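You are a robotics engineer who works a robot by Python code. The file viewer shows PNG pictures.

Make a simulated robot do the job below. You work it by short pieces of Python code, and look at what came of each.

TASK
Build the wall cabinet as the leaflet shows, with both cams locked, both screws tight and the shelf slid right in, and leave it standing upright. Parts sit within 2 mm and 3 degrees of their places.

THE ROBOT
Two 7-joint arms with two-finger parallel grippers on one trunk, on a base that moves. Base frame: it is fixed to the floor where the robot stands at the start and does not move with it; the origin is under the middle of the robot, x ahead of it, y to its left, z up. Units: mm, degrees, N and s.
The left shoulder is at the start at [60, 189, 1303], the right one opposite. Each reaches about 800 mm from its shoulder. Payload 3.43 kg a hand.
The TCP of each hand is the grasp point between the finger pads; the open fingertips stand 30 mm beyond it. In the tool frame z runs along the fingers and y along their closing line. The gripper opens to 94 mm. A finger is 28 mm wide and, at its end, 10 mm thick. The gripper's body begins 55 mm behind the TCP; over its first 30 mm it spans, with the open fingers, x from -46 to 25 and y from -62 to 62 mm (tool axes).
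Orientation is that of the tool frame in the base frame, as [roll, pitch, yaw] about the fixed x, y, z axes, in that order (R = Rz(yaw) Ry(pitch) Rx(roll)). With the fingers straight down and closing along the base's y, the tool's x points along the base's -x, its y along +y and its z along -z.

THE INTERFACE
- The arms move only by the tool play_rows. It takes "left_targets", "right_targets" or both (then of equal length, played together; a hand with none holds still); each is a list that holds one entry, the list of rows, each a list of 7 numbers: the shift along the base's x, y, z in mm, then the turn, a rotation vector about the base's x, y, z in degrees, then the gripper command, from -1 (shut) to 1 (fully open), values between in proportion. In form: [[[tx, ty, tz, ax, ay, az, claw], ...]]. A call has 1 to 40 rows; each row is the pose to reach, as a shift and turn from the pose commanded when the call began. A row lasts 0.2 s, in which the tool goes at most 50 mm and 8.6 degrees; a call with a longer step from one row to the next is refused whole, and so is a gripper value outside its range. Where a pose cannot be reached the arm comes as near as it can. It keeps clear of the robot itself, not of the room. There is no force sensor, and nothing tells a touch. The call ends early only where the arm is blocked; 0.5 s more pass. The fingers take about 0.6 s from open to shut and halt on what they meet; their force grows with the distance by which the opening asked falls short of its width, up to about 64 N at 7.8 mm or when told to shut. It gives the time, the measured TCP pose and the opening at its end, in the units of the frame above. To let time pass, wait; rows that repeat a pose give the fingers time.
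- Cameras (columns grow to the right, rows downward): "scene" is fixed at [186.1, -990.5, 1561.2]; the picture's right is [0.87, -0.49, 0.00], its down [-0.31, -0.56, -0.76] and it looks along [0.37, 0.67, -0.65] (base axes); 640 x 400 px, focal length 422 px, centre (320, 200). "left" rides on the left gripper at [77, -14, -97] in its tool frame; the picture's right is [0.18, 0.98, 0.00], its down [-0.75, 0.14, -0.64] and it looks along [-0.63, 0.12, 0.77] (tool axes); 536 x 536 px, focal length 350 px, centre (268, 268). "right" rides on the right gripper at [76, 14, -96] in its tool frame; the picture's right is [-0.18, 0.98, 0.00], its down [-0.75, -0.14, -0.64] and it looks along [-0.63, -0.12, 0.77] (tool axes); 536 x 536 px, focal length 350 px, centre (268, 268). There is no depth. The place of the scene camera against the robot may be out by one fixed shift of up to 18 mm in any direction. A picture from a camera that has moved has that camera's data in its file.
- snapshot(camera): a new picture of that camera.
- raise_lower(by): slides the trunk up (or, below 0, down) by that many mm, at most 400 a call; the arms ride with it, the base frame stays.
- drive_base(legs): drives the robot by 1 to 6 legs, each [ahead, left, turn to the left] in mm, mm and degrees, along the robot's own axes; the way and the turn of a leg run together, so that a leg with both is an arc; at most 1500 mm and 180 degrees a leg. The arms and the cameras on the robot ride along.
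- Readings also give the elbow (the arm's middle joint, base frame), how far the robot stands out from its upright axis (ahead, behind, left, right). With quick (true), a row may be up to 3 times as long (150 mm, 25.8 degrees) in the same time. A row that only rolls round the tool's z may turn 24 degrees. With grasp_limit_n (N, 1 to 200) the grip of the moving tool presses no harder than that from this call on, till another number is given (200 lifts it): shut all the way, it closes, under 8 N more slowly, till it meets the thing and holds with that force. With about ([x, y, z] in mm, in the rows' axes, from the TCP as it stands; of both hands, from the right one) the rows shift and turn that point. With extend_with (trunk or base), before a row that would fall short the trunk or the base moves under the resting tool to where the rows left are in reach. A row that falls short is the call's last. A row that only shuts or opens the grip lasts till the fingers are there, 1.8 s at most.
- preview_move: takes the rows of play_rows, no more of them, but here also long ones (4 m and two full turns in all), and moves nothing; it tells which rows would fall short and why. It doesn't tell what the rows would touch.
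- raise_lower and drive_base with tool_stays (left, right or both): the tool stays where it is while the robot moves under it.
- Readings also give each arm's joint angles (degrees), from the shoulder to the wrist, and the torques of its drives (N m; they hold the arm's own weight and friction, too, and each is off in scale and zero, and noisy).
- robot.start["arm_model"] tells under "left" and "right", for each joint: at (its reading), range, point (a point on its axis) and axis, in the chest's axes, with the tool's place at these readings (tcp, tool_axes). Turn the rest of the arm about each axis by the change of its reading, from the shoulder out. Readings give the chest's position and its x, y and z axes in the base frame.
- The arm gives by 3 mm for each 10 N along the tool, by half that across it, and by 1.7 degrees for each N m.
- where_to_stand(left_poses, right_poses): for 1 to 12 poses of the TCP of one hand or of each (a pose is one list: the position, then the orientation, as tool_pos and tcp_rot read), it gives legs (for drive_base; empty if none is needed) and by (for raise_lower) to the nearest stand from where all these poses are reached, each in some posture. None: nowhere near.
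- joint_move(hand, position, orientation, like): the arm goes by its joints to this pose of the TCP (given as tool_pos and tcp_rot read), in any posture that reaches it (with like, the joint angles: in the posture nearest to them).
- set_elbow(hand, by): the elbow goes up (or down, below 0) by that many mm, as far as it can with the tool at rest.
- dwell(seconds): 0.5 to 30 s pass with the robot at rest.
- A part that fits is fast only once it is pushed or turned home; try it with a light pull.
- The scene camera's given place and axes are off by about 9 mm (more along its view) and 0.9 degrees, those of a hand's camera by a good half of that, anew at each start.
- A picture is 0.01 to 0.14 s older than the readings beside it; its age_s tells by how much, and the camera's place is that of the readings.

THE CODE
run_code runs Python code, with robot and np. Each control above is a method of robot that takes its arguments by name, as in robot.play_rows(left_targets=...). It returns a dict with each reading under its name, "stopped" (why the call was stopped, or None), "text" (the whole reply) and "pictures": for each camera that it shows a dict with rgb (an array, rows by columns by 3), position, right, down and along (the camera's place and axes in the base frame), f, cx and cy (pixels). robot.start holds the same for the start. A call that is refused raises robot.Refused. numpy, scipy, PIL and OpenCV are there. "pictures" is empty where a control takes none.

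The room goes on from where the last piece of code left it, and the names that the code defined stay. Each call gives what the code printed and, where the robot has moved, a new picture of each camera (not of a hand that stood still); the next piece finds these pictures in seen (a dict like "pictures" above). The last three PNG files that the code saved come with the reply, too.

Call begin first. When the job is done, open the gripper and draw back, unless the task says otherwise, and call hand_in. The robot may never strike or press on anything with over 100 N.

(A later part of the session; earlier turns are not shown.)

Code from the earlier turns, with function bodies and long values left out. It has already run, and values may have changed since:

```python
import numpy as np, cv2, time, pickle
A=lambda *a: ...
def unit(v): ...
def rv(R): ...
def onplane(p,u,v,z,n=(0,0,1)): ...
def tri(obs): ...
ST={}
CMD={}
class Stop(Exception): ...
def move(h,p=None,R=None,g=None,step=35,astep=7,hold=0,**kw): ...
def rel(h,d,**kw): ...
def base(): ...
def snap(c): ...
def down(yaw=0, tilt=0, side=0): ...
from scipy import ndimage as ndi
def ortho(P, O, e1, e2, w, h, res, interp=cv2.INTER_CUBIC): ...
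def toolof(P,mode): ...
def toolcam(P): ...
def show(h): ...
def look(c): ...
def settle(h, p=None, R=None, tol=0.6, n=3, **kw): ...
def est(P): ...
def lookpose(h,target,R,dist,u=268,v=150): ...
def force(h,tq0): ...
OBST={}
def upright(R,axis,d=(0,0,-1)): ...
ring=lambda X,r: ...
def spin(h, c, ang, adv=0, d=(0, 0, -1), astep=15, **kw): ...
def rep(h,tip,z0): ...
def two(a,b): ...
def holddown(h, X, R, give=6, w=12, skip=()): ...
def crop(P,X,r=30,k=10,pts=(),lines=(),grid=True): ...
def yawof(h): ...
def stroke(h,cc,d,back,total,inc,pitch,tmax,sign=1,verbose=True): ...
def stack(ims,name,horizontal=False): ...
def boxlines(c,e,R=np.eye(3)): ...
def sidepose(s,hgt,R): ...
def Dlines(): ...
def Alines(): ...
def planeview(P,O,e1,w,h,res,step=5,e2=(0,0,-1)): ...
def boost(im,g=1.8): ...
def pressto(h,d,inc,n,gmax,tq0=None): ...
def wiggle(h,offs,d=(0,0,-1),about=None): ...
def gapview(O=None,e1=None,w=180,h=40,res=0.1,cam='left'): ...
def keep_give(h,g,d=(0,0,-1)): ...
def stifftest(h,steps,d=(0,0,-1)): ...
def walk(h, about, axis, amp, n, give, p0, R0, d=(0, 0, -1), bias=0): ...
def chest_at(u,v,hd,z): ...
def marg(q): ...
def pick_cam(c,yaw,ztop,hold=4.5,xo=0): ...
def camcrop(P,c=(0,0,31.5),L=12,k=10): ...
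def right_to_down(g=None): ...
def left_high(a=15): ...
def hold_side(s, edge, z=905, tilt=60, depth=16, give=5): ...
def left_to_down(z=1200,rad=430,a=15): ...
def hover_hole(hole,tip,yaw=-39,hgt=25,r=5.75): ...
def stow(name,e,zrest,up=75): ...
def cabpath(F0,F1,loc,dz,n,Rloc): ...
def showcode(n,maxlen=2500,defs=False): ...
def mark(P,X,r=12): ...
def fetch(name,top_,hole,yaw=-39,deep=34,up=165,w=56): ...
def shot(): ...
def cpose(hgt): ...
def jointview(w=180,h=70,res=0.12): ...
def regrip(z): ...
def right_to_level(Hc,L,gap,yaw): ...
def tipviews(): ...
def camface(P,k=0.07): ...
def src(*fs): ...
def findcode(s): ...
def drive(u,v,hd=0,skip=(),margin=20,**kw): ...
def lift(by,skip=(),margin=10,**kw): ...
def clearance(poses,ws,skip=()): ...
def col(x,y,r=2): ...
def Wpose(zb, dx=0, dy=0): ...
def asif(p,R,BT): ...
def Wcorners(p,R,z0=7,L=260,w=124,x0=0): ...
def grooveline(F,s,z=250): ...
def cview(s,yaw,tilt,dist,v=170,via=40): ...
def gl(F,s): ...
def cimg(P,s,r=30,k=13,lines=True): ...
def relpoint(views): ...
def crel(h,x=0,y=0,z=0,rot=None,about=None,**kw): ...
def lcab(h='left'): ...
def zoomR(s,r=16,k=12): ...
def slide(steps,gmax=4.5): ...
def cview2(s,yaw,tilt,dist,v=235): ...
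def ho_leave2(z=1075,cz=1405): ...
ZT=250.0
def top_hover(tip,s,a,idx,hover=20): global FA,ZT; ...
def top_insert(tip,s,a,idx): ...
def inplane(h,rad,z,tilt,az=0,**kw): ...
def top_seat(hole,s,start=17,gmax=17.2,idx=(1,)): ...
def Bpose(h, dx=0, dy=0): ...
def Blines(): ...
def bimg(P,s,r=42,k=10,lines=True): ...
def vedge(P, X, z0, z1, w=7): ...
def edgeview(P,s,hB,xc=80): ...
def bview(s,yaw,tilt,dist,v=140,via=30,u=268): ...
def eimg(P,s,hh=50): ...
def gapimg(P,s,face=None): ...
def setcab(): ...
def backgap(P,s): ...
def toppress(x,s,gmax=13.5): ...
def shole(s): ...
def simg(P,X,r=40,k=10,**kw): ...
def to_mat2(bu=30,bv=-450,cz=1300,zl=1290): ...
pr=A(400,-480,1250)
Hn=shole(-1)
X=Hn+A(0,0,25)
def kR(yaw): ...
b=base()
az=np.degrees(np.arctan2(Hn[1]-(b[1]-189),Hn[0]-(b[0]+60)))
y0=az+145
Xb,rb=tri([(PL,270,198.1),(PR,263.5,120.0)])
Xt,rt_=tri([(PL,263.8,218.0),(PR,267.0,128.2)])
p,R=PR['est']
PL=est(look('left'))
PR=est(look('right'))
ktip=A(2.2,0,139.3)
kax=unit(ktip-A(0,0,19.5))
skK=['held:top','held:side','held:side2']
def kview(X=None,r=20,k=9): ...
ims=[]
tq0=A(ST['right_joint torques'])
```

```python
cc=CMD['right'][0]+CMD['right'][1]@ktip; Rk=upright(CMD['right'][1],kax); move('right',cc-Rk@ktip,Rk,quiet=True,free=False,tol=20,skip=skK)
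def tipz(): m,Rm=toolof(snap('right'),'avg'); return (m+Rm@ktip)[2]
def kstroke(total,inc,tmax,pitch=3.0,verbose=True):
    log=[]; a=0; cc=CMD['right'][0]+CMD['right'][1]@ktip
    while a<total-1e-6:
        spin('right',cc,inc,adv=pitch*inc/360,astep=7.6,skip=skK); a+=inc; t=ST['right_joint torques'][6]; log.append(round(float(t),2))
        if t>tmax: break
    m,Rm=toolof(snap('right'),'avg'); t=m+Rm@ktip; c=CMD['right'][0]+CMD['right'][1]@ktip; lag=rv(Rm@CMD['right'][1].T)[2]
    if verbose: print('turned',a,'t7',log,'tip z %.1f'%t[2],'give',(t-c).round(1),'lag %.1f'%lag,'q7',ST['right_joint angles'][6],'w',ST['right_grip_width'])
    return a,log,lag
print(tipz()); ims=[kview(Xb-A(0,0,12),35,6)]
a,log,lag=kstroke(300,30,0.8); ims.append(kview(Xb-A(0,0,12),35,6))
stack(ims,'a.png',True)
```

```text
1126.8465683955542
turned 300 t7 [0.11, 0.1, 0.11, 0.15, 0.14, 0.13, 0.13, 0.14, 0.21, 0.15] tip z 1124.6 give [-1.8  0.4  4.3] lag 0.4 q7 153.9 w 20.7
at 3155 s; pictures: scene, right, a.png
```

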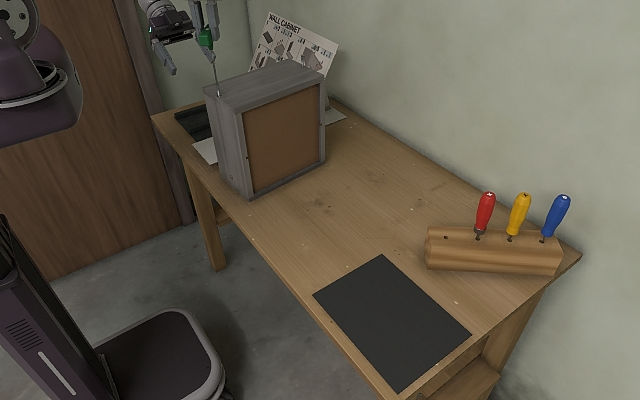

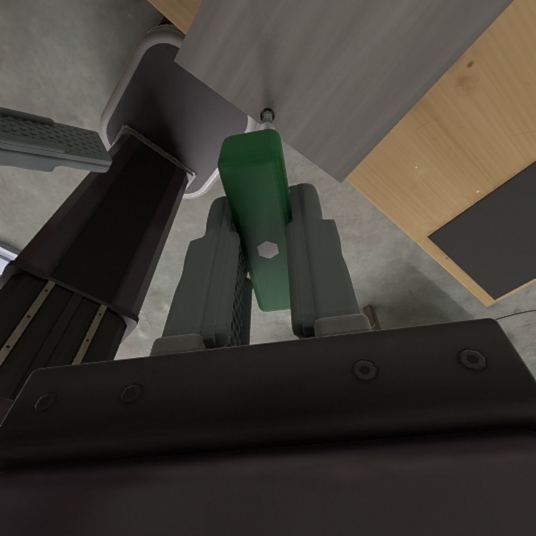

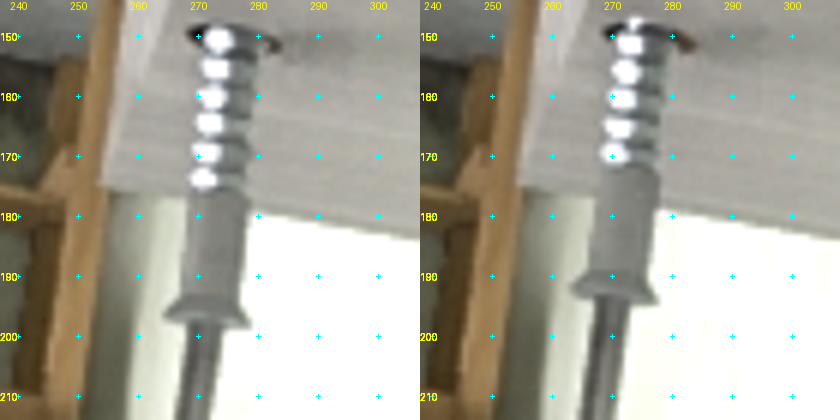

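```python
def kreseat(a,lag,give=4.5,verbose=True):
    # lift out, turn back by a (a multiple of 60), lower into the socket; True if it dropped in
    cc=CMD['right'][0]+CMD['right'][1]@ktip; w=min(max(lag,0),12)+1.0
    spin('right',cc,-w,astep=5,skip=skK); zb=tipz()           # floor of the socket
    move('right',CMD['right'][0]+A(0,0,zb+8-cc[2]),quiet=True,free=False,step=4,tol=20,skip=skK); cc=CMD['right'][0]+CMD['right'][1]@ktip
    spin('right',cc,-a,astep=8.4,skip=skK)
    move('right',CMD['right'][0]+A(0,0,-5),quiet=True,free=False,step=3,tol=20,skip=skK)
    move('right',CMD['right'][0]+A(0,0,-3-2.0),quiet=True,free=False,step=2,tol=20,skip=skK); z=tipz(); n=0
    cc=CMD['right'][0]+CMD['right'][1]@ktip
    while z>zb+1.7 and n<4:
        spin('right',cc,(5,-10,14,-18)[n],astep=4,skip=skK); z=tipz(); n+=1
    ok=z<zb+1.7
    m,Rm=toolof(snap('right'),'avg'); e=(m+Rm@ktip)-cc
    if verbose: print('  reseat',ok,'tries',n,'above floor %.1f'%(z-zb),'lat',e[:2].round(1),'q7',ST['right_joint angles'][6])
    if ok: rel('right',A(0.25*e[0],0.25*e[1],2.0-give),quiet=True,free=False,step=3,tol=20,skip=skK)
    return ok
ims=[]
for k in range(3):
    if not kreseat(a,lag): ims.append(kview(Xb-A(0,0,12),35,6)); break
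    a,log,lag=kstroke(300,30,0.9); ims.append(kview(Xb-A(0,0,12),35,6))
    if a<300: break
stack(ims,'a.png',True)
```

```text
reseat False tries 4 above floor 2.7 lat [0.4 1. ] q7 -157.0
at 3170 s; pictures: scene, right, a.png
```

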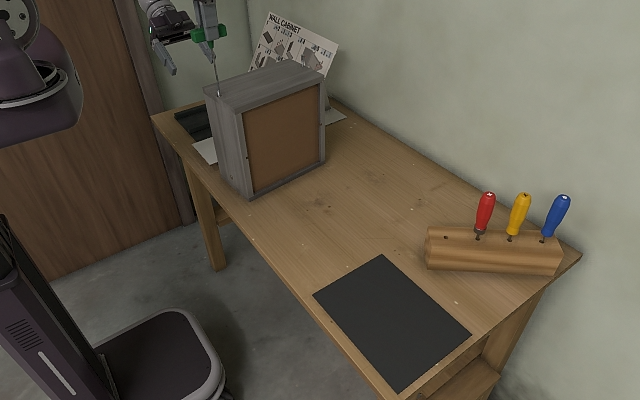

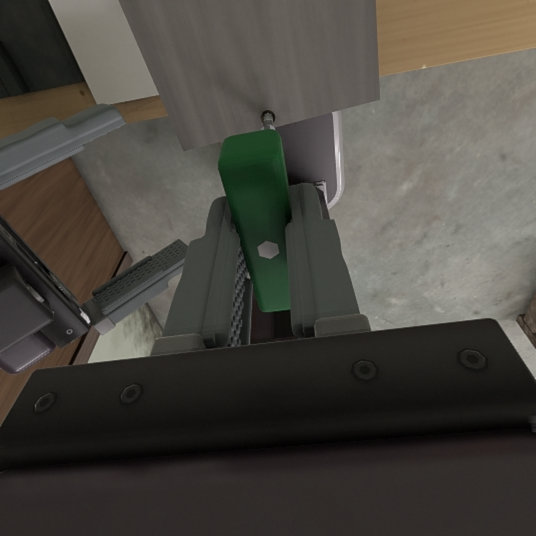

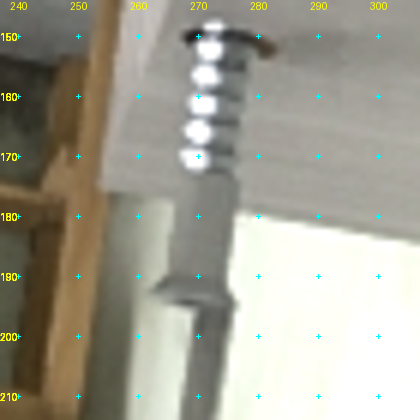

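```python
def barx(P,X,z0,z1,wd,span=7):
    # centre of an upright bar of width wd near X (as seen), between heights z0..z1 over X; returns offset along e
    d=unit((A(X)-P['position'])*A(1,1,0)); e=np.cross(d,[0,0,1]); res=0.05
    im=ortho(P,A(X)+A(0,0,(z0+z1)/2),e,(0,0,-1),2*span+wd,z1-z0,res).astype(float)
    pr=np.median(im,0).mean(1); g=ndi.gaussian_filter1d(pr,5,order=1); n=len(g); best=(-1,0,0)
    for w in np.arange(wd-0.5,wd+0.55,0.1):
        k=int(round(w/res)); s=np.sqrt(np.abs(g[:n-k])*np.abs(g[k:]))*np.where(g[:n-k]*g[k:]<0,1,0.6); i=s.argmax()
        if s[i]>best[0]: best=(s[i],(i+k/2-(n-1)/2)*res,w)
    return best[1],e,best[0]
def arcfit(P,X,r,search=3.0,arc=115):
    # circle of radius r at X's height, from the arc on the camera's side
    f=unit((P['position']-A(X))*A(1,1,0)); e=np.cross([0,0,1],f); res=0.08; S=2*(r+search+1.5)
    im=ortho(P,X,e,-f,S,S,res).astype(float); im=ndi.gaussian_filter(im,(2.5,2.5,0)); gy,gx=np.gradient(im,axis=(0,1)); c=(im.shape[0]-1)/2
    an=np.radians(np.linspace(-arc,arc,47)); nx,ny=np.sin(an),-np.cos(an); o=np.arange(-search,search+0.01,0.1); OX,OY=np.meshgrid(o,o)
    xs=(OX[...,None]+r*nx)/res+c; ys=(OY[...,None]+r*ny)/res+c; sc=0
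    for ch in range(3): sc=sc+(ndi.map_coordinates(gx[...,ch],[ys,xs],order=1)*nx+ndi.map_coordinates(gy[...,ch],[ys,xs],order=1)*ny)**2
    sc=np.sqrt(np.sqrt(sc)).mean(-1); i=np.unravel_index(sc.argmax(),sc.shape)
    return A(X)+e*OX[i]-f*OY[i],sc[i],e
def kmeasure(zh,xref=None,dbg=None):
    # error (socket - tip) in the horizontal plane; zh = height of the screw's head
    PL=est(look('left')); PR=est(look('right')); p,R=PR['est']; t=p+R@ktip; X=A(Xb[0],Xb[1],zh)
    xk,e1,s1=barx(PL,X,max(t[2]-zh,0)+1.5,max(t[2]-zh,0)+8,4.2)
    xs,_,s2=barx(PL,X,-9,-4,7.0) if xref is None else (xref,0,0)
    tt=onplane(PR,*KPIX,t[2]); c,s3,e2=arcfit(PR,A(tt[0],tt[1],zh),5.0,arc=85)
    M=np.stack([e1[:2],e2[:2]]); d=np.linalg.solve(M,A(xs-xk,(c-tt)@e2))
    if dbg is not None:
        dbg.append(simg(PR,c,r=16,k=10,lines=ring(c,5),pts=[tt],grid=False)); dbg.append(simg(PL,X,r=20,k=8,lines=[[X+e1*xk+A(0,0,z) for z in (2,10)],[X+e1*xs+A(0,0,z) for z in (-9,-1)]],grid=False))
    return A(d[0],d[1],0),(round(s1,2),round(s2,2),round(s3,2)),(c-tt)[:2]
KPIX=(267.0,128.2); zb=1124.6
spin('right',CMD['right'][0]+CMD['right'][1]@ktip,9,astep=5,skip=skK)
cc=CMD['right'][0]+CMD['right'][1]@ktip; move('right',CMD['right'][0]+A(0,0,zb+3.5+3-cc[2]),quiet=True,free=False,step=4,tol=20,skip=skK)
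dbg=[]; print(tipz(),kmeasure(zb+3.5,dbg=dbg)); stack(dbg,'a.png',True)
```

```text
1130.898221553541 (array([-2.94,  1.64,  0.  ]), (np.float64(5.13), np.float64(2.5), np.float64(2.0)), array([ 3.03, -0.4 ]))
at 3172 s; pictures: scene, right, a.png
```

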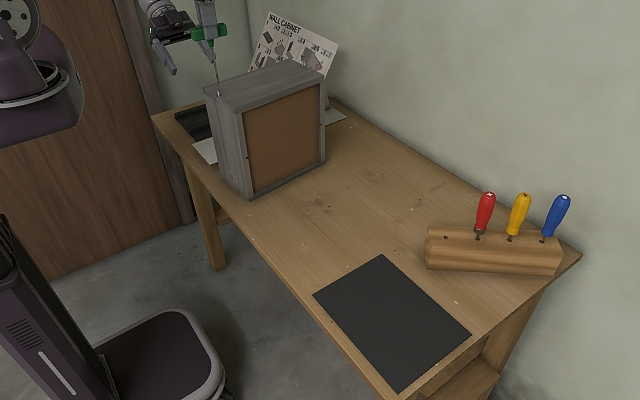

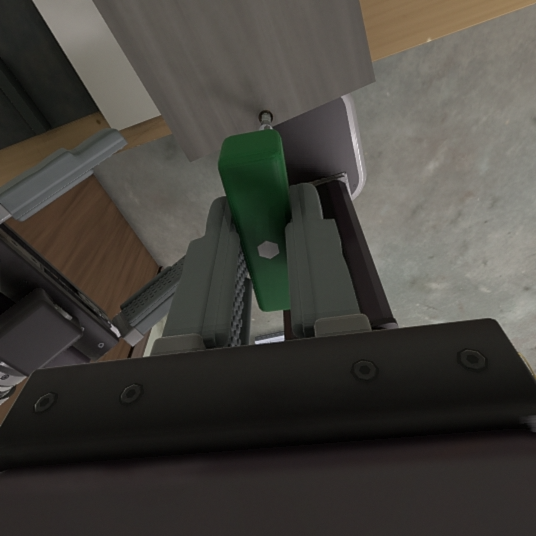

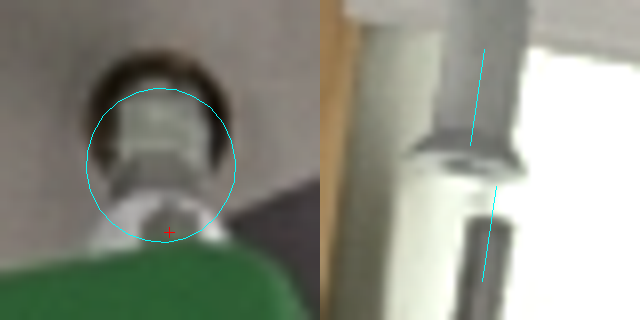

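```python
ZH=835.8+ZT+16
def kmeasure(zh,xref=None,dbg=None):
    PL=est(look('left')); PR=est(look('right')); p,R=PR['est']; t=p+R@ktip; X=A(Xb[0],Xb[1],zh)
    xk,e1,s1=barx(PL,X,max(t[2]-zh,0)+1.5,max(t[2]-zh,0)+8,4.2)
    xs,_,s2=barx(PL,X,-9,-4,7.0) if xref is None else (xref,0,0)
    tt=onplane(PR,*KPIX,t[2]); c,s3,e2=arcfit(PR,A(tt[0],tt[1],ZH),5.2,search=4,arc=100)
    M=np.stack([e1[:2],e2[:2]]); d=np.linalg.solve(M,A(xs-xk,(c-tt)@e2))
    if dbg is not None:
        dbg.append(simg(PR,(c+tt)/2,r=16,k=9,lines=ring(c,5.2),pts=[tt],grid=False)); dbg.append(simg(PL,X,r=18,k=8,lines=[[X+e1*xk+A(0,0,z) for z in (2,10)],[X+e1*xs+A(0,0,z) for z in (-9,-1)]],grid=False))
    return A(d[0],d[1],0),(round(float(s1),1),round(float(s2),1),round(float(s3),1)),(c-tt)[:2]
def kalign(zh,xref=None,dbg=None,n=5,tol=0.4):
    for i in range(n):
        d,sc,raw=kmeasure(zh,xref,dbg if i in (0,) else None); print('    err',d[:2].round(2),sc,raw.round(1))
        if np.linalg.norm(d)<tol: break
        if np.linalg.norm(d)>6: raise Stop('odd measure')
        rel('right',d*0.85,quiet=True,free=False,step=2,tol=20,skip=skK)
    return d
dbg=[]; kalign(zb+3.5,dbg=dbg); kmeasure(zb+3.5,dbg=dbg)
move('right',CMD['right'][0]+A(0,0,-8.5),quiet=True,free=False,step=2,tol=20,skip=skK); print('above floor',tipz()-zb); kmeasure(zb+3.5,dbg=dbg)
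stack(dbg,'a.png',True)
```

```text
err [-3.    1.97] (4.8, 2.3, 2.6) [-2.5  1.8]
    err [-0.01  0.32] (4.4, 2.9, 2.7) [0.4 0.2]
above floor 0.18492740332612811
at 3174 s; pictures: scene, right, a.png
```

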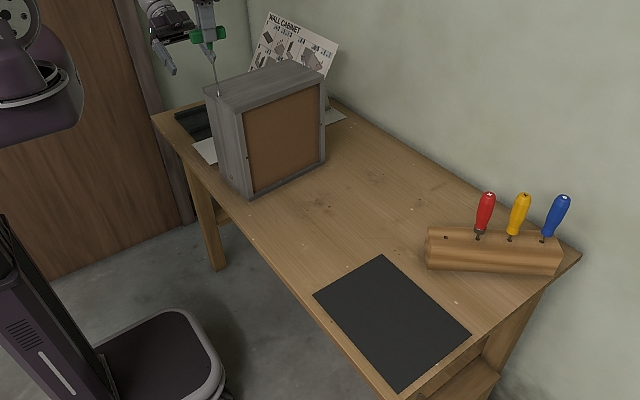

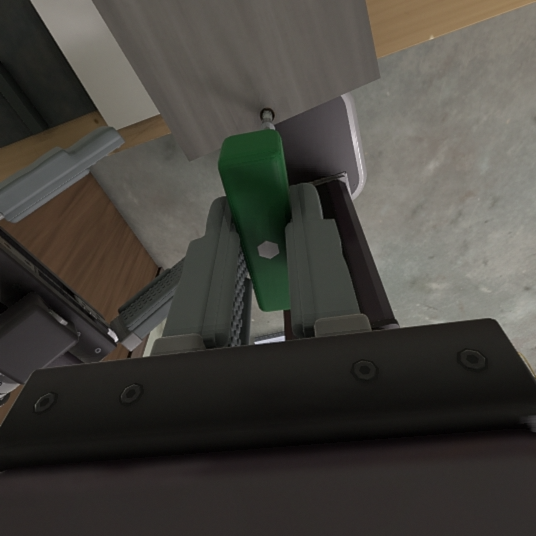

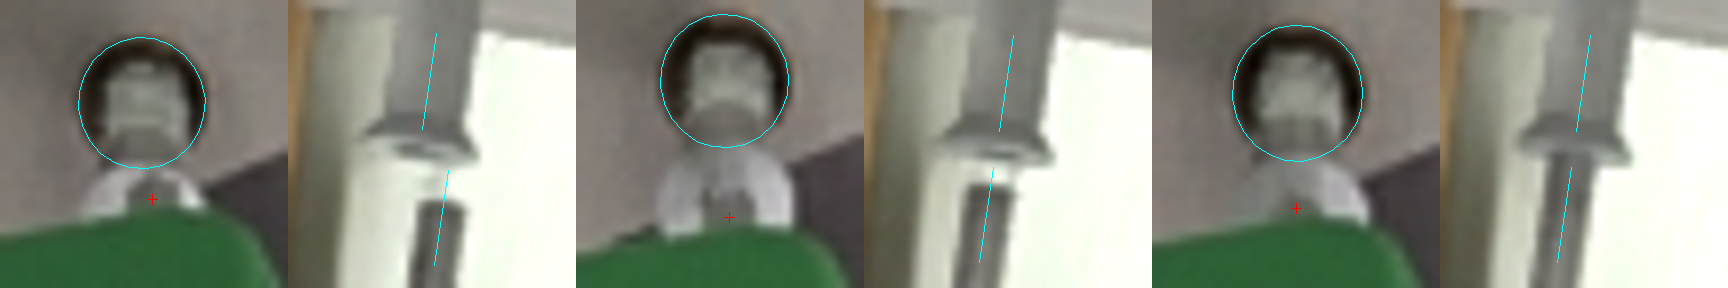

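```python
def kreseat(a,lag,give=4.5,xref=None,dbg=None):
    cc=CMD['right'][0]+CMD['right'][1]@ktip; w=min(max(lag,0),12)+1.0
    spin('right',cc,-w,astep=5,skip=skK); zb=tipz()
    if xref=='key': xref=barx(est(look('left')),A(Xb[0],Xb[1],zb+3.5),1.5,7,4.2)[0]
    move('right',CMD['right'][0]+A(0,0,zb+7.5-cc[2]),quiet=True,free=False,step=4,tol=20,skip=skK); cc=CMD['right'][0]+CMD['right'][1]@ktip
    spin('right',cc,-a,astep=8.4,skip=skK)
    rel('right',[0,0,-1.5],quiet=True,free=False,step=2,tol=20,skip=skK)
    for tr in range(3):
        kalign(zb+3.5,xref,dbg)
        move('right',CMD['right'][0]+A(0,0,-8.0),quiet=True,free=False,step=2,tol=20,skip=skK); z=tipz(); n=0; cc=CMD['right'][0]+CMD['right'][1]@ktip; tot=0
        while z>zb+1.7 and n<3:
            d=(5,-10,5)[n]; spin('right',cc,d,astep=4,skip=skK); tot+=d; z=tipz(); n+=1
        ok=z<zb+1.7; print('  reseat',ok,'tries',tr,n,'above floor %.1f'%(z-zb),'q7',ST['right_joint angles'][6])
        if ok: rel('right',A(0,0,2.0-give),quiet=True,free=False,step=3,tol=20,skip=skK); return True
        move('right',CMD['right'][0]+A(0,0,8.0),quiet=True,free=False,step=3,tol=20,skip=skK)
    return False
rel('right',A(0,0,-2.5),quiet=True,free=False,step=3,tol=20,skip=skK)
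ims=[]; dbg=[]
for k in range(4):
    a,log,lag=kstroke(300,30,1.0); ims.append(kview(Xb-A(0,0,15),35,6))
    if a<300: break
    if not kreseat(a,lag,dbg=dbg): ims.append(kview(Xb-A(0,0,15),35,6)); break
stack(ims,'a.png',True); stack(dbg[:8],'b.png',True)
```

```text
turned 300 t7 [0.18, 0.17, 0.2, 0.23, 0.21, 0.17, 0.23, 0.25, 0.27, 0.24] tip z 1122.5 give [-0.1 -1.6  4.9] lag 0.5 q7 153.7 w 20.7
    err [ 0.51 -1.41] (4.2, 2.4, 2.7) [ 1.1 -1.6]
    err [ 0.26 -0.29] (4.2, 2.5, 2.8) [ 0.7 -0.4]
  reseat True tries 0 0 above floor 0.4 q7 -149.4
turned 300 t7 [0.31, 0.24, 0.35, 0.28, 0.31, 0.28, 0.3, 0.22, 0.29, 0.34] tip z 1120.2 give [ 0.8 -0.6  5.3] lag 0.9 q7 151.4 w 20.7
    err [-0.2  -0.57] (4.1, 1.1, 2.7) [ 0.3 -0.7]
    err [-0.48  0.14] (4.5, 1.2, 2.8) [0. 0.]
    err [0.06 0.5 ] (3.9, 1.2, 2.7) [0.4 0.4]
    err [0.32 0.22] (3.2, 1.1, 2.8) [0.9 0.1]
  reseat True tries 0 0 above floor -0.2 q7 -151.4
turned 300 t7 [0.38, 0.34, 0.38, 0.32, 0.18, 0.33, 0.37, 0.41, 0.39, 0.37] tip z 1116.2 give [ 0.9 -0.5  3.2] lag 1.1 q7 149.7 w 20.7
    err [0.34 0.64] (3.6, 1.3, 2.7) [1.1 0.4]
    err [ 0.08 -0.43] (3.7, 1.3, 2.9) [ 0.6 -0.6]
    err [-0.2   0.25] (3.8, 1.3, 2.6) [0.3 0.1]
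  reseat True tries 0 0 above floor -0.7 q7 -153.5
turned 300 t7 [0.37, 0.4, 0.43, 0.45, 0.32, 0.4, 0.45, 0.38, 0.45, 0.51] tip z 1115.1 give [ 1.  -0.3  4.5] lag 1.1 q7 147.7 w 20.7
    err [0.09 0.09] (3.7, 1.3, 2.5) [ 0.8 -0.1]
  reseat True tries 0 0 above floor -0.1 q7 -155.5
at 3272 s; pictures: scene, right, a.png, b.png
```

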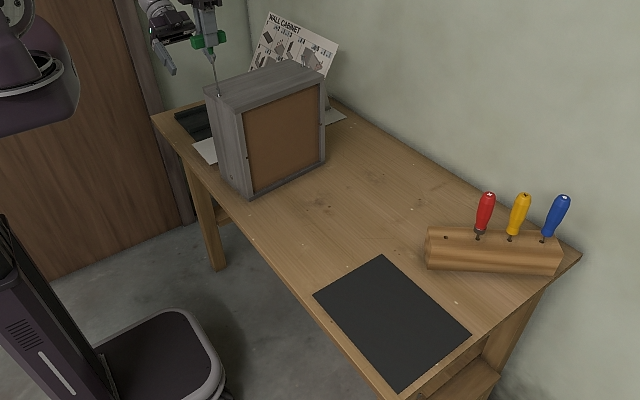

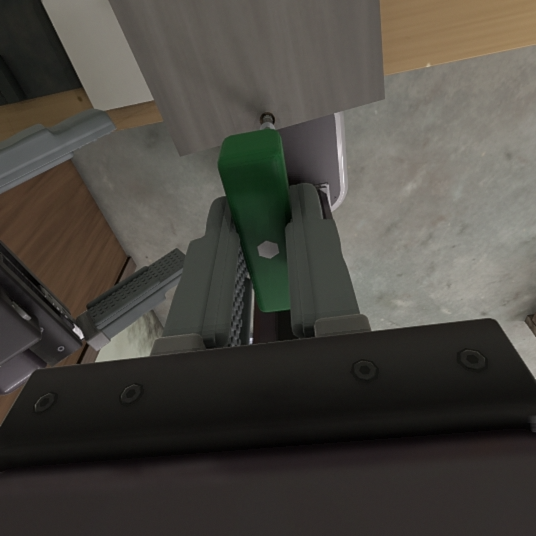

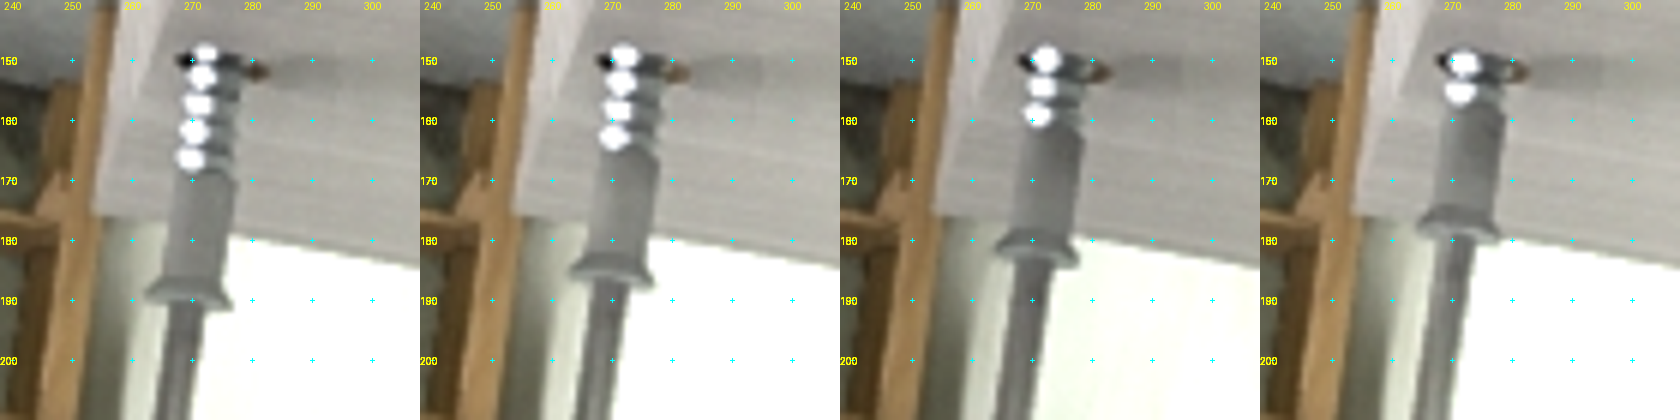

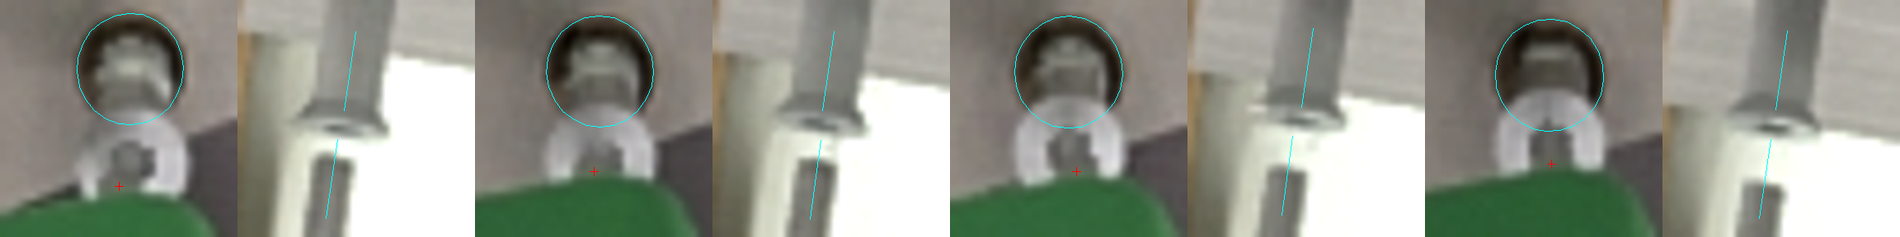

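```python
ims=[]; dbg=[]
for k in range(5):
    a,log,lag=kstroke(303,30.3,1.2); ims.append(kview(Xb-A(0,0,22),30,6))
    if a<300: break
    if not kreseat(300,lag,xref='key',dbg=dbg): ims.append(kview(Xb-A(0,0,22),30,6)); break
stack(ims,'a.png',True); stack(dbg[-6:],'b.png',True)
```

```text
turned 303.00000000000006 t7 [0.49, 0.49, 0.53, 0.56, 0.55, 0.51, 0.55, 0.48, 0.52, 0.53] tip z 1112.3 give [ 0.3 -1.2  4.8] lag 1.2 q7 148.0 w 20.7
    err [ 0.42 -0.09] (3.2, 0.0, 2.6) [ 1.1 -0.2]
    err [-0.05  0.01] (3.6, 0.0, 2.6) [ 0.5 -0.1]
  reseat True tries 0 0 above floor -0.3 q7 -154.3
turned 303.00000000000006 t7 [0.54, 0.61, 0.5, 0.54, 0.63, 0.64, 0.6, 0.54, 0.61, 0.62] tip z 1109.3 give [ 0.4 -0.5  4. ] lag 1.6 q7 148.5 w 20.7
    err [-0.44  0.2 ] (3.3, 0.0, 2.7) [-3.9  0.9]
    err [-0.54  0.73] (3.4, 0.0, 2.7) [0.3 0.5]
    err [-0.37  0.39] (3.2, 0.0, 2.8) [-3.8  1.1]
    err [ 0.5  -0.83] (3.1, 0.0, 2.8) [-3.3 -0. ]
    err [-0.16 -0.78] (3.4, 0.0, 3.0) [-3.9  0. ]
  reseat True tries 0 0 above floor -0.9 q7 -154.0
turned 303.00000000000006 t7 [0.66, 0.67, 0.5, 0.69, 0.64, 0.44, 0.73, 0.35, 0.66, 0.66] tip z 1107.6 give [ 0.8 -0.7  4.3] lag 1.8 q7 149.3 w 20.7
    err [0.91 0.  ] (2.7, 0.0, 2.9) [-2.3  0.7]
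    err [-0.14 -0.07] (3.5, 0.0, 2.9) [-3.7  0.7]
  reseat True tries 0 0 above floor -0.5 q7 -154.1
turned 303.00000000000006 t7 [0.71, 0.73, 0.76, 0.75, 0.79, 0.71, 0.75, 0.78, 0.76, 0.81] tip z 1104.5 give [-0.7 -0.7  4.1] lag 2.0 q7 148.9 w 20.7
    err [-0.15  0.55] (1.3, 0.0, 3.0) [-3.   1.2]
    err [-0.11  0.02] (1.5, 0.0, 2.9) [-3.   0.7]
  reseat True tries 0 0 above floor 0.0 q7 -153.8
turned 303.00000000000006 t7 [0.76, 0.74, 0.64, 0.78, 0.74, 0.76, 0.75, 0.72, 0.72, 0.77] tip z 1102.1 give [0.1 0.  4.6] lag 1.6 q7 149.1 w 20.7
    err [-0.11  0.02] (1.7, 0.0, 3.0) [-2.   0.5]
  reseat True tries 0 0 above floor 0.1 q7 -153.4
at 3395 s; pictures: scene, right, a.png, b.png
```

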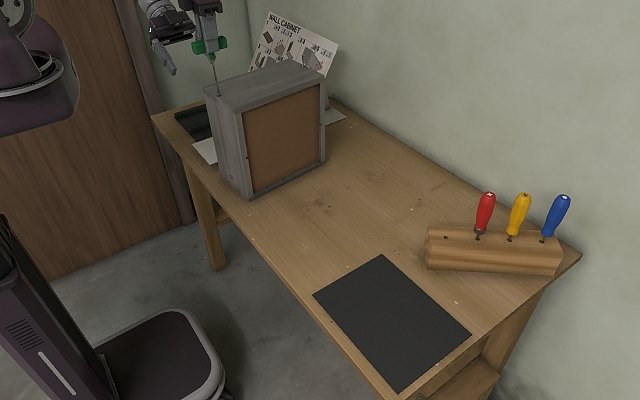

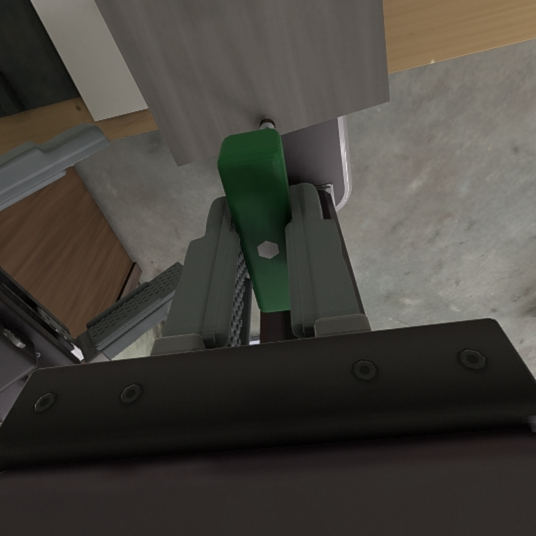

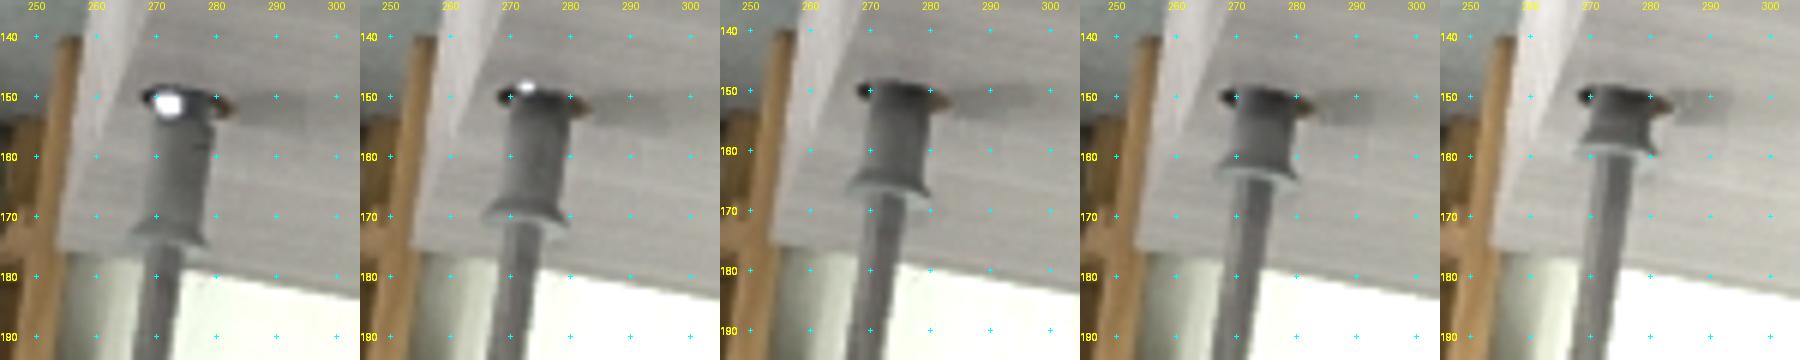

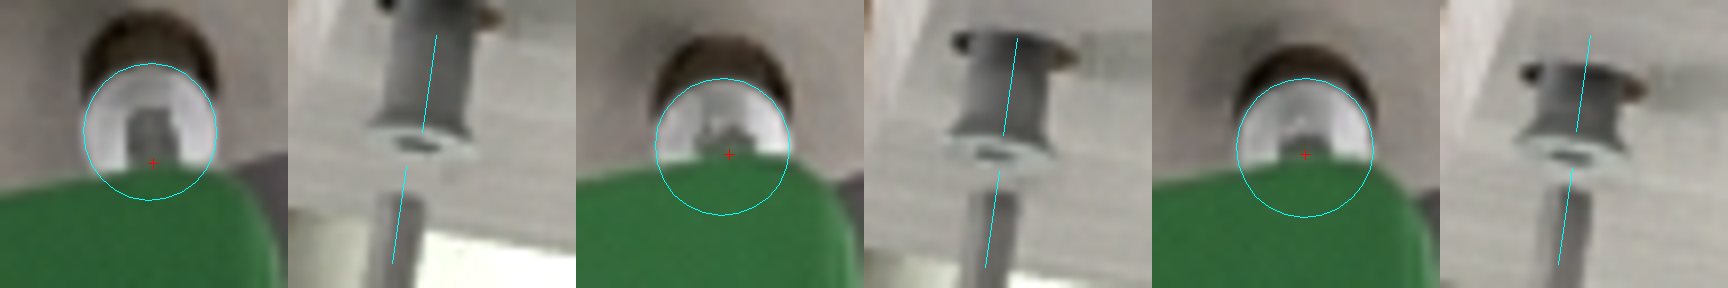

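```python
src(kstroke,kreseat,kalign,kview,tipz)
show()
print(Xb,ZH,tipz())
```

```text
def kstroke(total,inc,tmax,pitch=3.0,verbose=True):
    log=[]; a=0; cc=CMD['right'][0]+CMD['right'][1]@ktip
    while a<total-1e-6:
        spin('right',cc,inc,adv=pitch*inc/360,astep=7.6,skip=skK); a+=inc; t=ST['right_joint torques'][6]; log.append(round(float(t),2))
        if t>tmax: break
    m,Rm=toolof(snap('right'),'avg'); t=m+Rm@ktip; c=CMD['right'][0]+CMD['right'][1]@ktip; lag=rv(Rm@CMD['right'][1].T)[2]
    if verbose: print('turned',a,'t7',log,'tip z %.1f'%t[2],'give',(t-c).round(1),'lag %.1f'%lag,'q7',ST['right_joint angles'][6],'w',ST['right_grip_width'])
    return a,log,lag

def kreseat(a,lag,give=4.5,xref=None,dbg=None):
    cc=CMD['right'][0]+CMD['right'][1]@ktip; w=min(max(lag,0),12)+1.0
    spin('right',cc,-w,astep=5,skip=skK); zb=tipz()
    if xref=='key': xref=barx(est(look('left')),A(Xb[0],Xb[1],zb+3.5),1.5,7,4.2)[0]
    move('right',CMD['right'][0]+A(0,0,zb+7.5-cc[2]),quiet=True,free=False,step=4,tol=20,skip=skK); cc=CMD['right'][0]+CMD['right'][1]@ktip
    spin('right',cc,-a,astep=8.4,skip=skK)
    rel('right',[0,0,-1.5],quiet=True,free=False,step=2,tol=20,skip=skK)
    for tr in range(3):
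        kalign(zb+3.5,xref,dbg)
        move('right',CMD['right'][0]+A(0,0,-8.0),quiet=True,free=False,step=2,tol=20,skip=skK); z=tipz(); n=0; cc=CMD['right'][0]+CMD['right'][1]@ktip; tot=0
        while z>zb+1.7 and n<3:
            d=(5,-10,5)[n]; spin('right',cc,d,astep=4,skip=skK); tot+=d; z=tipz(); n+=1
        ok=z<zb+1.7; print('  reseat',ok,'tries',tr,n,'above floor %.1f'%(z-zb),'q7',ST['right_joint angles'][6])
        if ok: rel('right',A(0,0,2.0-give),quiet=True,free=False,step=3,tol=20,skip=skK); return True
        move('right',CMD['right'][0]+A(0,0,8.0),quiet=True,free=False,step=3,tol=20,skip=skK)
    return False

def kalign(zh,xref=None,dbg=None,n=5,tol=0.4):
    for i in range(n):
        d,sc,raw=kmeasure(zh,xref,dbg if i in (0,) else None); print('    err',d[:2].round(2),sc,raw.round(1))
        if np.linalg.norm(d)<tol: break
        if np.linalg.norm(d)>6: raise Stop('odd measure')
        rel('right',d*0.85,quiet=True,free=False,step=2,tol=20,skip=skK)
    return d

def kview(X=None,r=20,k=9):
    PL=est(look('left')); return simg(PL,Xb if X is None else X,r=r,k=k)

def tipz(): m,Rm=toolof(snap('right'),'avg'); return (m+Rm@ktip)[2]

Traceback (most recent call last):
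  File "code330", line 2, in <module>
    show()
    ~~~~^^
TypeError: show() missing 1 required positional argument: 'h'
at 3395 s; pictures: none, as the robot has not moved
```

```python
show('right');show('left')
print(Xb,ZH,tipz())
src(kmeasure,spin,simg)
im=kview(A(Xb[0],Xb[1],1104),r=25,k=10)
print(type(im))
```

```text
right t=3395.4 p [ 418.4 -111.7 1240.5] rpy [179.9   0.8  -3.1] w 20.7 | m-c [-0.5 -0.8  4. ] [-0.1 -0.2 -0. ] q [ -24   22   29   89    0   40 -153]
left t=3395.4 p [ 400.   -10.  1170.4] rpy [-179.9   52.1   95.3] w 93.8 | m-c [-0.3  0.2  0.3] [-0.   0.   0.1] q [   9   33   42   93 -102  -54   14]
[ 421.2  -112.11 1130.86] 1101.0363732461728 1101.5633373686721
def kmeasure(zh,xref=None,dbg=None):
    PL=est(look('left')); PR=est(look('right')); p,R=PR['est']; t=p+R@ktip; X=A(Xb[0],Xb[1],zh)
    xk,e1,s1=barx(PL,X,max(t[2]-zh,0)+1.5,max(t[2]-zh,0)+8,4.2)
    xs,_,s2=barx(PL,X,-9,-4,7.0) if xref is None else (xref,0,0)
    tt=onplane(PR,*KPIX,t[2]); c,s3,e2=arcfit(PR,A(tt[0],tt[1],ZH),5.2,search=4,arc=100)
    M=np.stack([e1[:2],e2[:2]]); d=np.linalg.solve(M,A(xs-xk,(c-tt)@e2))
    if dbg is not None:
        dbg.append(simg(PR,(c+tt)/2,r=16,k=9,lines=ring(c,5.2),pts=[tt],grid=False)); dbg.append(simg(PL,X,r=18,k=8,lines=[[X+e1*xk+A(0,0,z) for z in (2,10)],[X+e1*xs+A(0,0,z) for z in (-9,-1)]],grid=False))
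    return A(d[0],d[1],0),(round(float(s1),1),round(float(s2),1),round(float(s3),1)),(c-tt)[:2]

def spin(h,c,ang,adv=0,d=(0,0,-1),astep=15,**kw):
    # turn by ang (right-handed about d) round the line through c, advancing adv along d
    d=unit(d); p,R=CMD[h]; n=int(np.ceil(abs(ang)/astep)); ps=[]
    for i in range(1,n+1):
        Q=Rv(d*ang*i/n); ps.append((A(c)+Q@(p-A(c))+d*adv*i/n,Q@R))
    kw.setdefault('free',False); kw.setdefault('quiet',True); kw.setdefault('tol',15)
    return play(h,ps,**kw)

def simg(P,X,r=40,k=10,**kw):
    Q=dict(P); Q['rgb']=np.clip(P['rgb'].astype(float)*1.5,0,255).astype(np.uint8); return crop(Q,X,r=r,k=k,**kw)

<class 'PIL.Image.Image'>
at 3395 s; pictures: none, as the robot has not moved
```

```python
a,log,lag=kstroke(303,30.3,1.15)
im=kview(A(Xb[0],Xb[1],1104),r=25,k=10); im.save('a.png')
```

```text
turned 303.00000000000006 t7 [0.83, 0.43, 0.87, 0.69, 0.7, 0.91, 0.66, 0.93, 0.92, 0.39] tip z 1099.9 give [2.9 0.5 5.3] lag 0.9 q7 150.7 w 20.7
at 3408 s; pictures: scene, right, a.png
```

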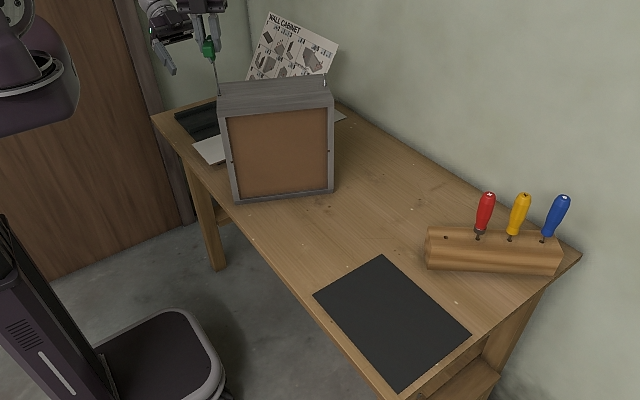

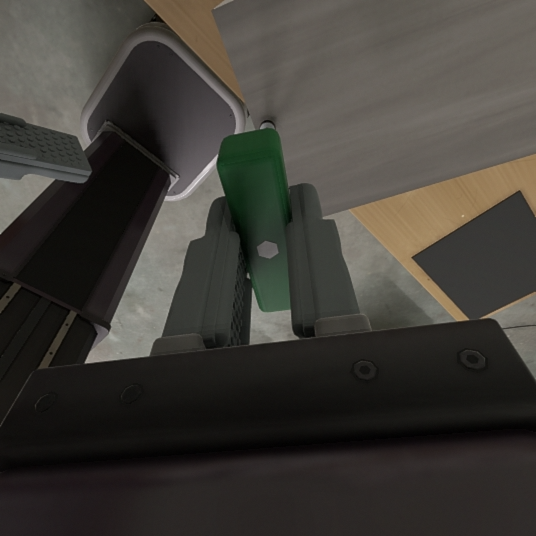

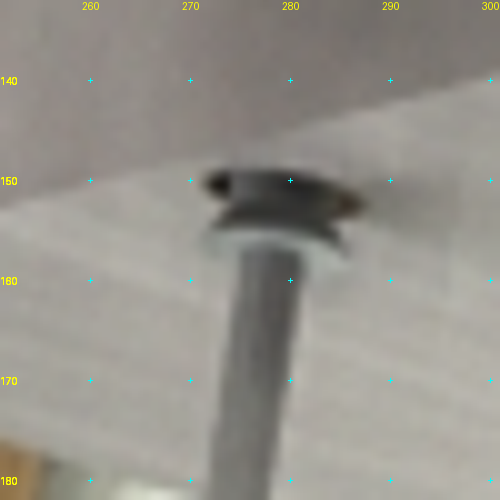

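```python
dbg=[]
ok=kreseat(300,lag,xref='key',dbg=dbg)
if ok:
    a,log,lag=kstroke(303,30.3,1.15)
im=kview(A(Xb[0],Xb[1],1104),r=25,k=10); im.save('a.png')
stack(dbg).save('b.png') if dbg else None
```

```text
err [2.24 1.09] (1.7, 0.0, 2.9) [1.8 1.2]
    err [1.99 1.05] (1.8, 0.0, 2.8) [1.6 1.1]
    err [1.2  0.94] (1.9, 0.0, 2.9) [1.2 1. ]
    err [1.27 0.83] (1.9, 0.0, 2.9) [1.1 0.9]
    err [-0.83 -0.21] (2.2, 0.0, 2.6) [ 0.5 -0.5]
  reseat False tries 0 3 above floor 3.2 q7 -152.7
    err [-1.34 -0.19] (1.9, 0.0, 2.7) [-1.5 -0.2]
    err [-1.37 -0.29] (1.9, 0.0, 2.6) [-1.5 -0.3]
    err [-1.23 -0.21] (2.0, 0.0, 2.7) [-1.4 -0.2]
    err [-1.02 -0.26] (2.2, 0.0, 2.7) [-1.3 -0.2]
    err [-1.07 -0.24] (2.1, 0.0, 2.7) [-1.3 -0.2]
  reseat False tries 1 3 above floor 3.0 q7 -151.9
    err [-0.77 -0.22] (2.2, 0.0, 2.8) [-1.1 -0.1]
    err [-0.88 -0.19] (1.9, 0.0, 2.9) [-1.  -0.2]
    err [-0.67 -0.24] (2.2, 0.0, 2.9) [-1.  -0.2]
    err [-0.69 -0.13] (2.1, 0.0, 3.0) [-0.8 -0.1]
    err [-0.69 -0.13] (2.1, 0.0, 2.9) [-0.8 -0.1]
  reseat False tries 2 3 above floor 2.8 q7 -151.6
Traceback (most recent call last):
  File "code333", line 6, in <module>
    stack(dbg).save('b.png') if dbg else None
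    ~~~~~^^^^^
TypeError: stack() missing 1 required positional argument: 'name'
at 3440 s; pictures: scene, right, a.png
```

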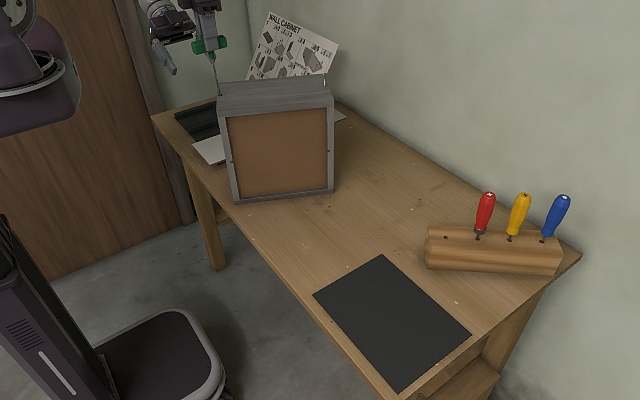

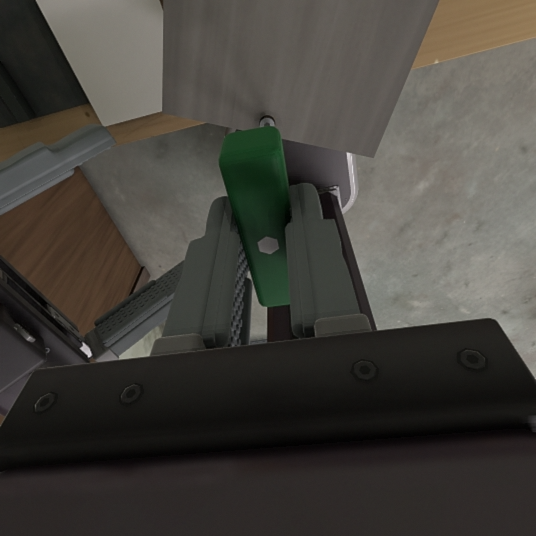

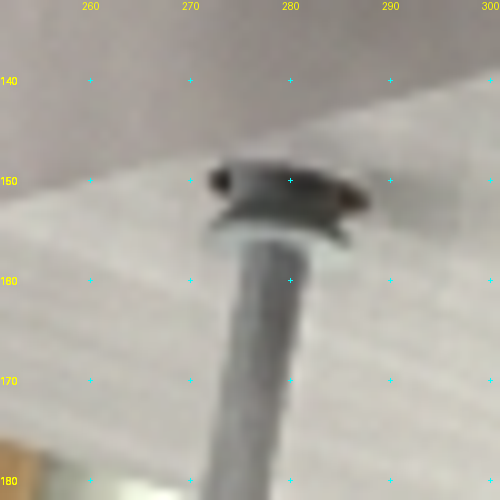

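```python
print(tipz(), CMD['right'][0]+CMD['right'][1]@ktip); show('right')
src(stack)
stack(dbg,'b.png')
PR=est(look('right')); p,R=PR['est']; t=p+R@ktip
simg(PR,t,r=20,k=14).save('c.png')
kview(A(Xb[0],Xb[1],1104),r=30,k=10).save('a.png')
```

```text
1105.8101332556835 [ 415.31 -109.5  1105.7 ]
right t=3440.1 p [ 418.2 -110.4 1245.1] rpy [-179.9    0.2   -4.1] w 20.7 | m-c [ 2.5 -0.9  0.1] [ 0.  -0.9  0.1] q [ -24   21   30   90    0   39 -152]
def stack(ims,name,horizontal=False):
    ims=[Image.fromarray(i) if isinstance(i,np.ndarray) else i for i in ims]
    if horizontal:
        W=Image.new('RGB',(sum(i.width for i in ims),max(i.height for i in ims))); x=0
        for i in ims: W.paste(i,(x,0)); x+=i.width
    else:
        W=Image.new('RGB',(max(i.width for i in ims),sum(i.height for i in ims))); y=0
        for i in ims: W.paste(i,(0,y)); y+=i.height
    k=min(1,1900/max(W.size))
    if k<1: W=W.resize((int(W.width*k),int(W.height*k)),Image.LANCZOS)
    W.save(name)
at 3440 s; pictures: b.png, c.png, a.png
```

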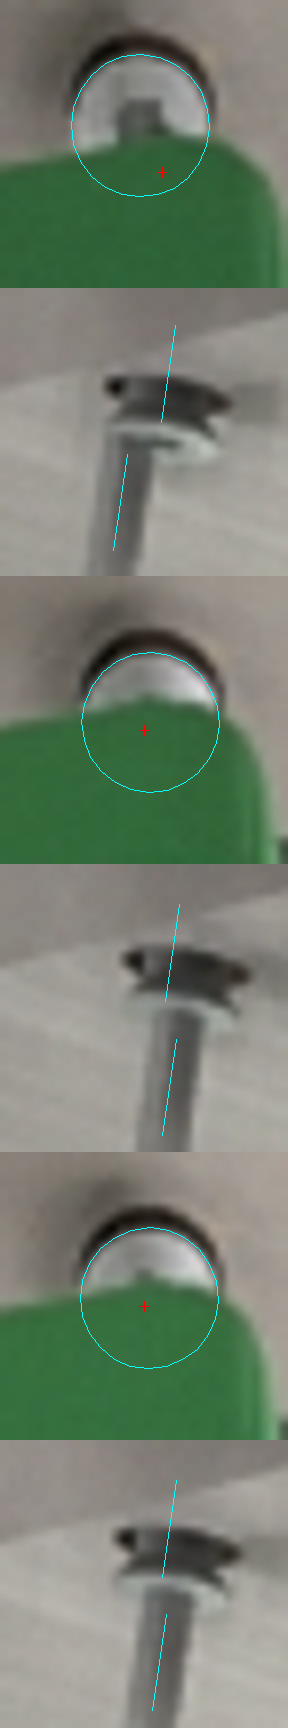

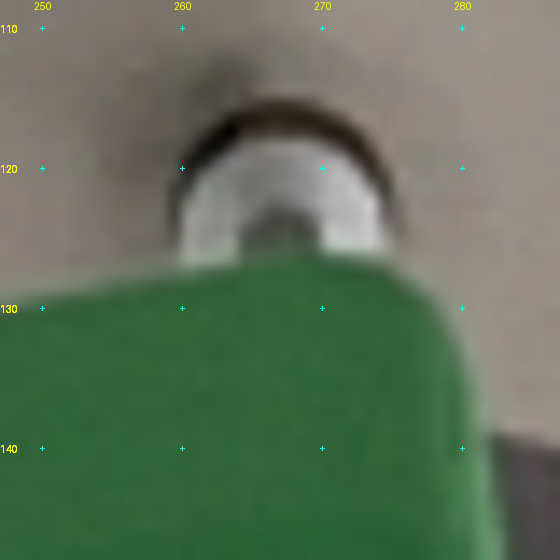

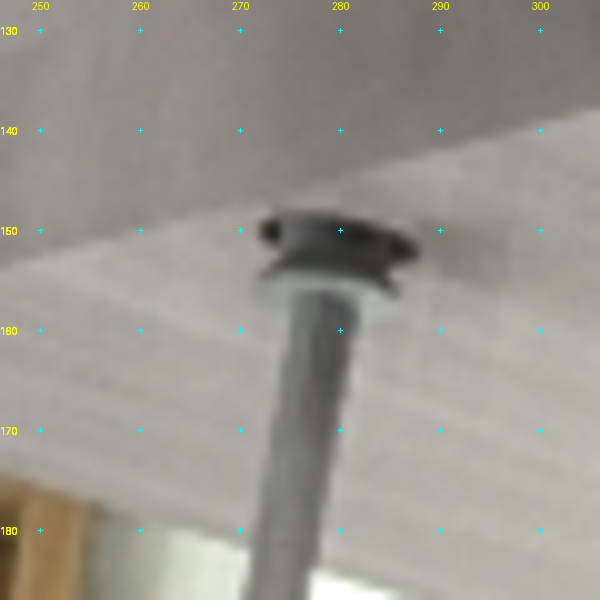

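```python
rel('right',[3.5,-1,0],quiet=True,free=False,step=2,tol=20,skip=skK); show('right'); print(tipz())
i1=kview(A(Xb[0],Xb[1],1104),r=20,k=10)
rel('right',[0,0,6],quiet=True,free=False,step=2,tol=20,skip=skK); show('right'); print(tipz())
i2=kview(A(Xb[0],Xb[1],1104),r=20,k=10)
stack([i1,i2],'a.png',True)
PR=est(look('right')); p,R=PR['est']; t=p+R@ktip; print(t)
simg(PR,t,r=20,k=14).save('c.png')
```

```text
right t=3440.9 p [ 421.  -109.7 1244.6] rpy [-179.6    0.8   -4.3] w 20.7 | m-c [ 1.8  0.9 -0.4] [ 0.4 -0.3 -0.1] q [ -24   22   29   90    1   40 -152]
1105.2665212460286
right t=3442.0 p [ 419.3 -111.9 1250.4] rpy [180.    1.3  -4.1] w 20.7 | m-c [ 0.1 -1.4 -0.6] [0.  0.2 0.1] q [ -24   21   29   89    1   42 -152]
1110.8538199675202
[ 419.73 -111.31 1112.11]
at 3442 s; pictures: scene, right, a.png, c.png
```

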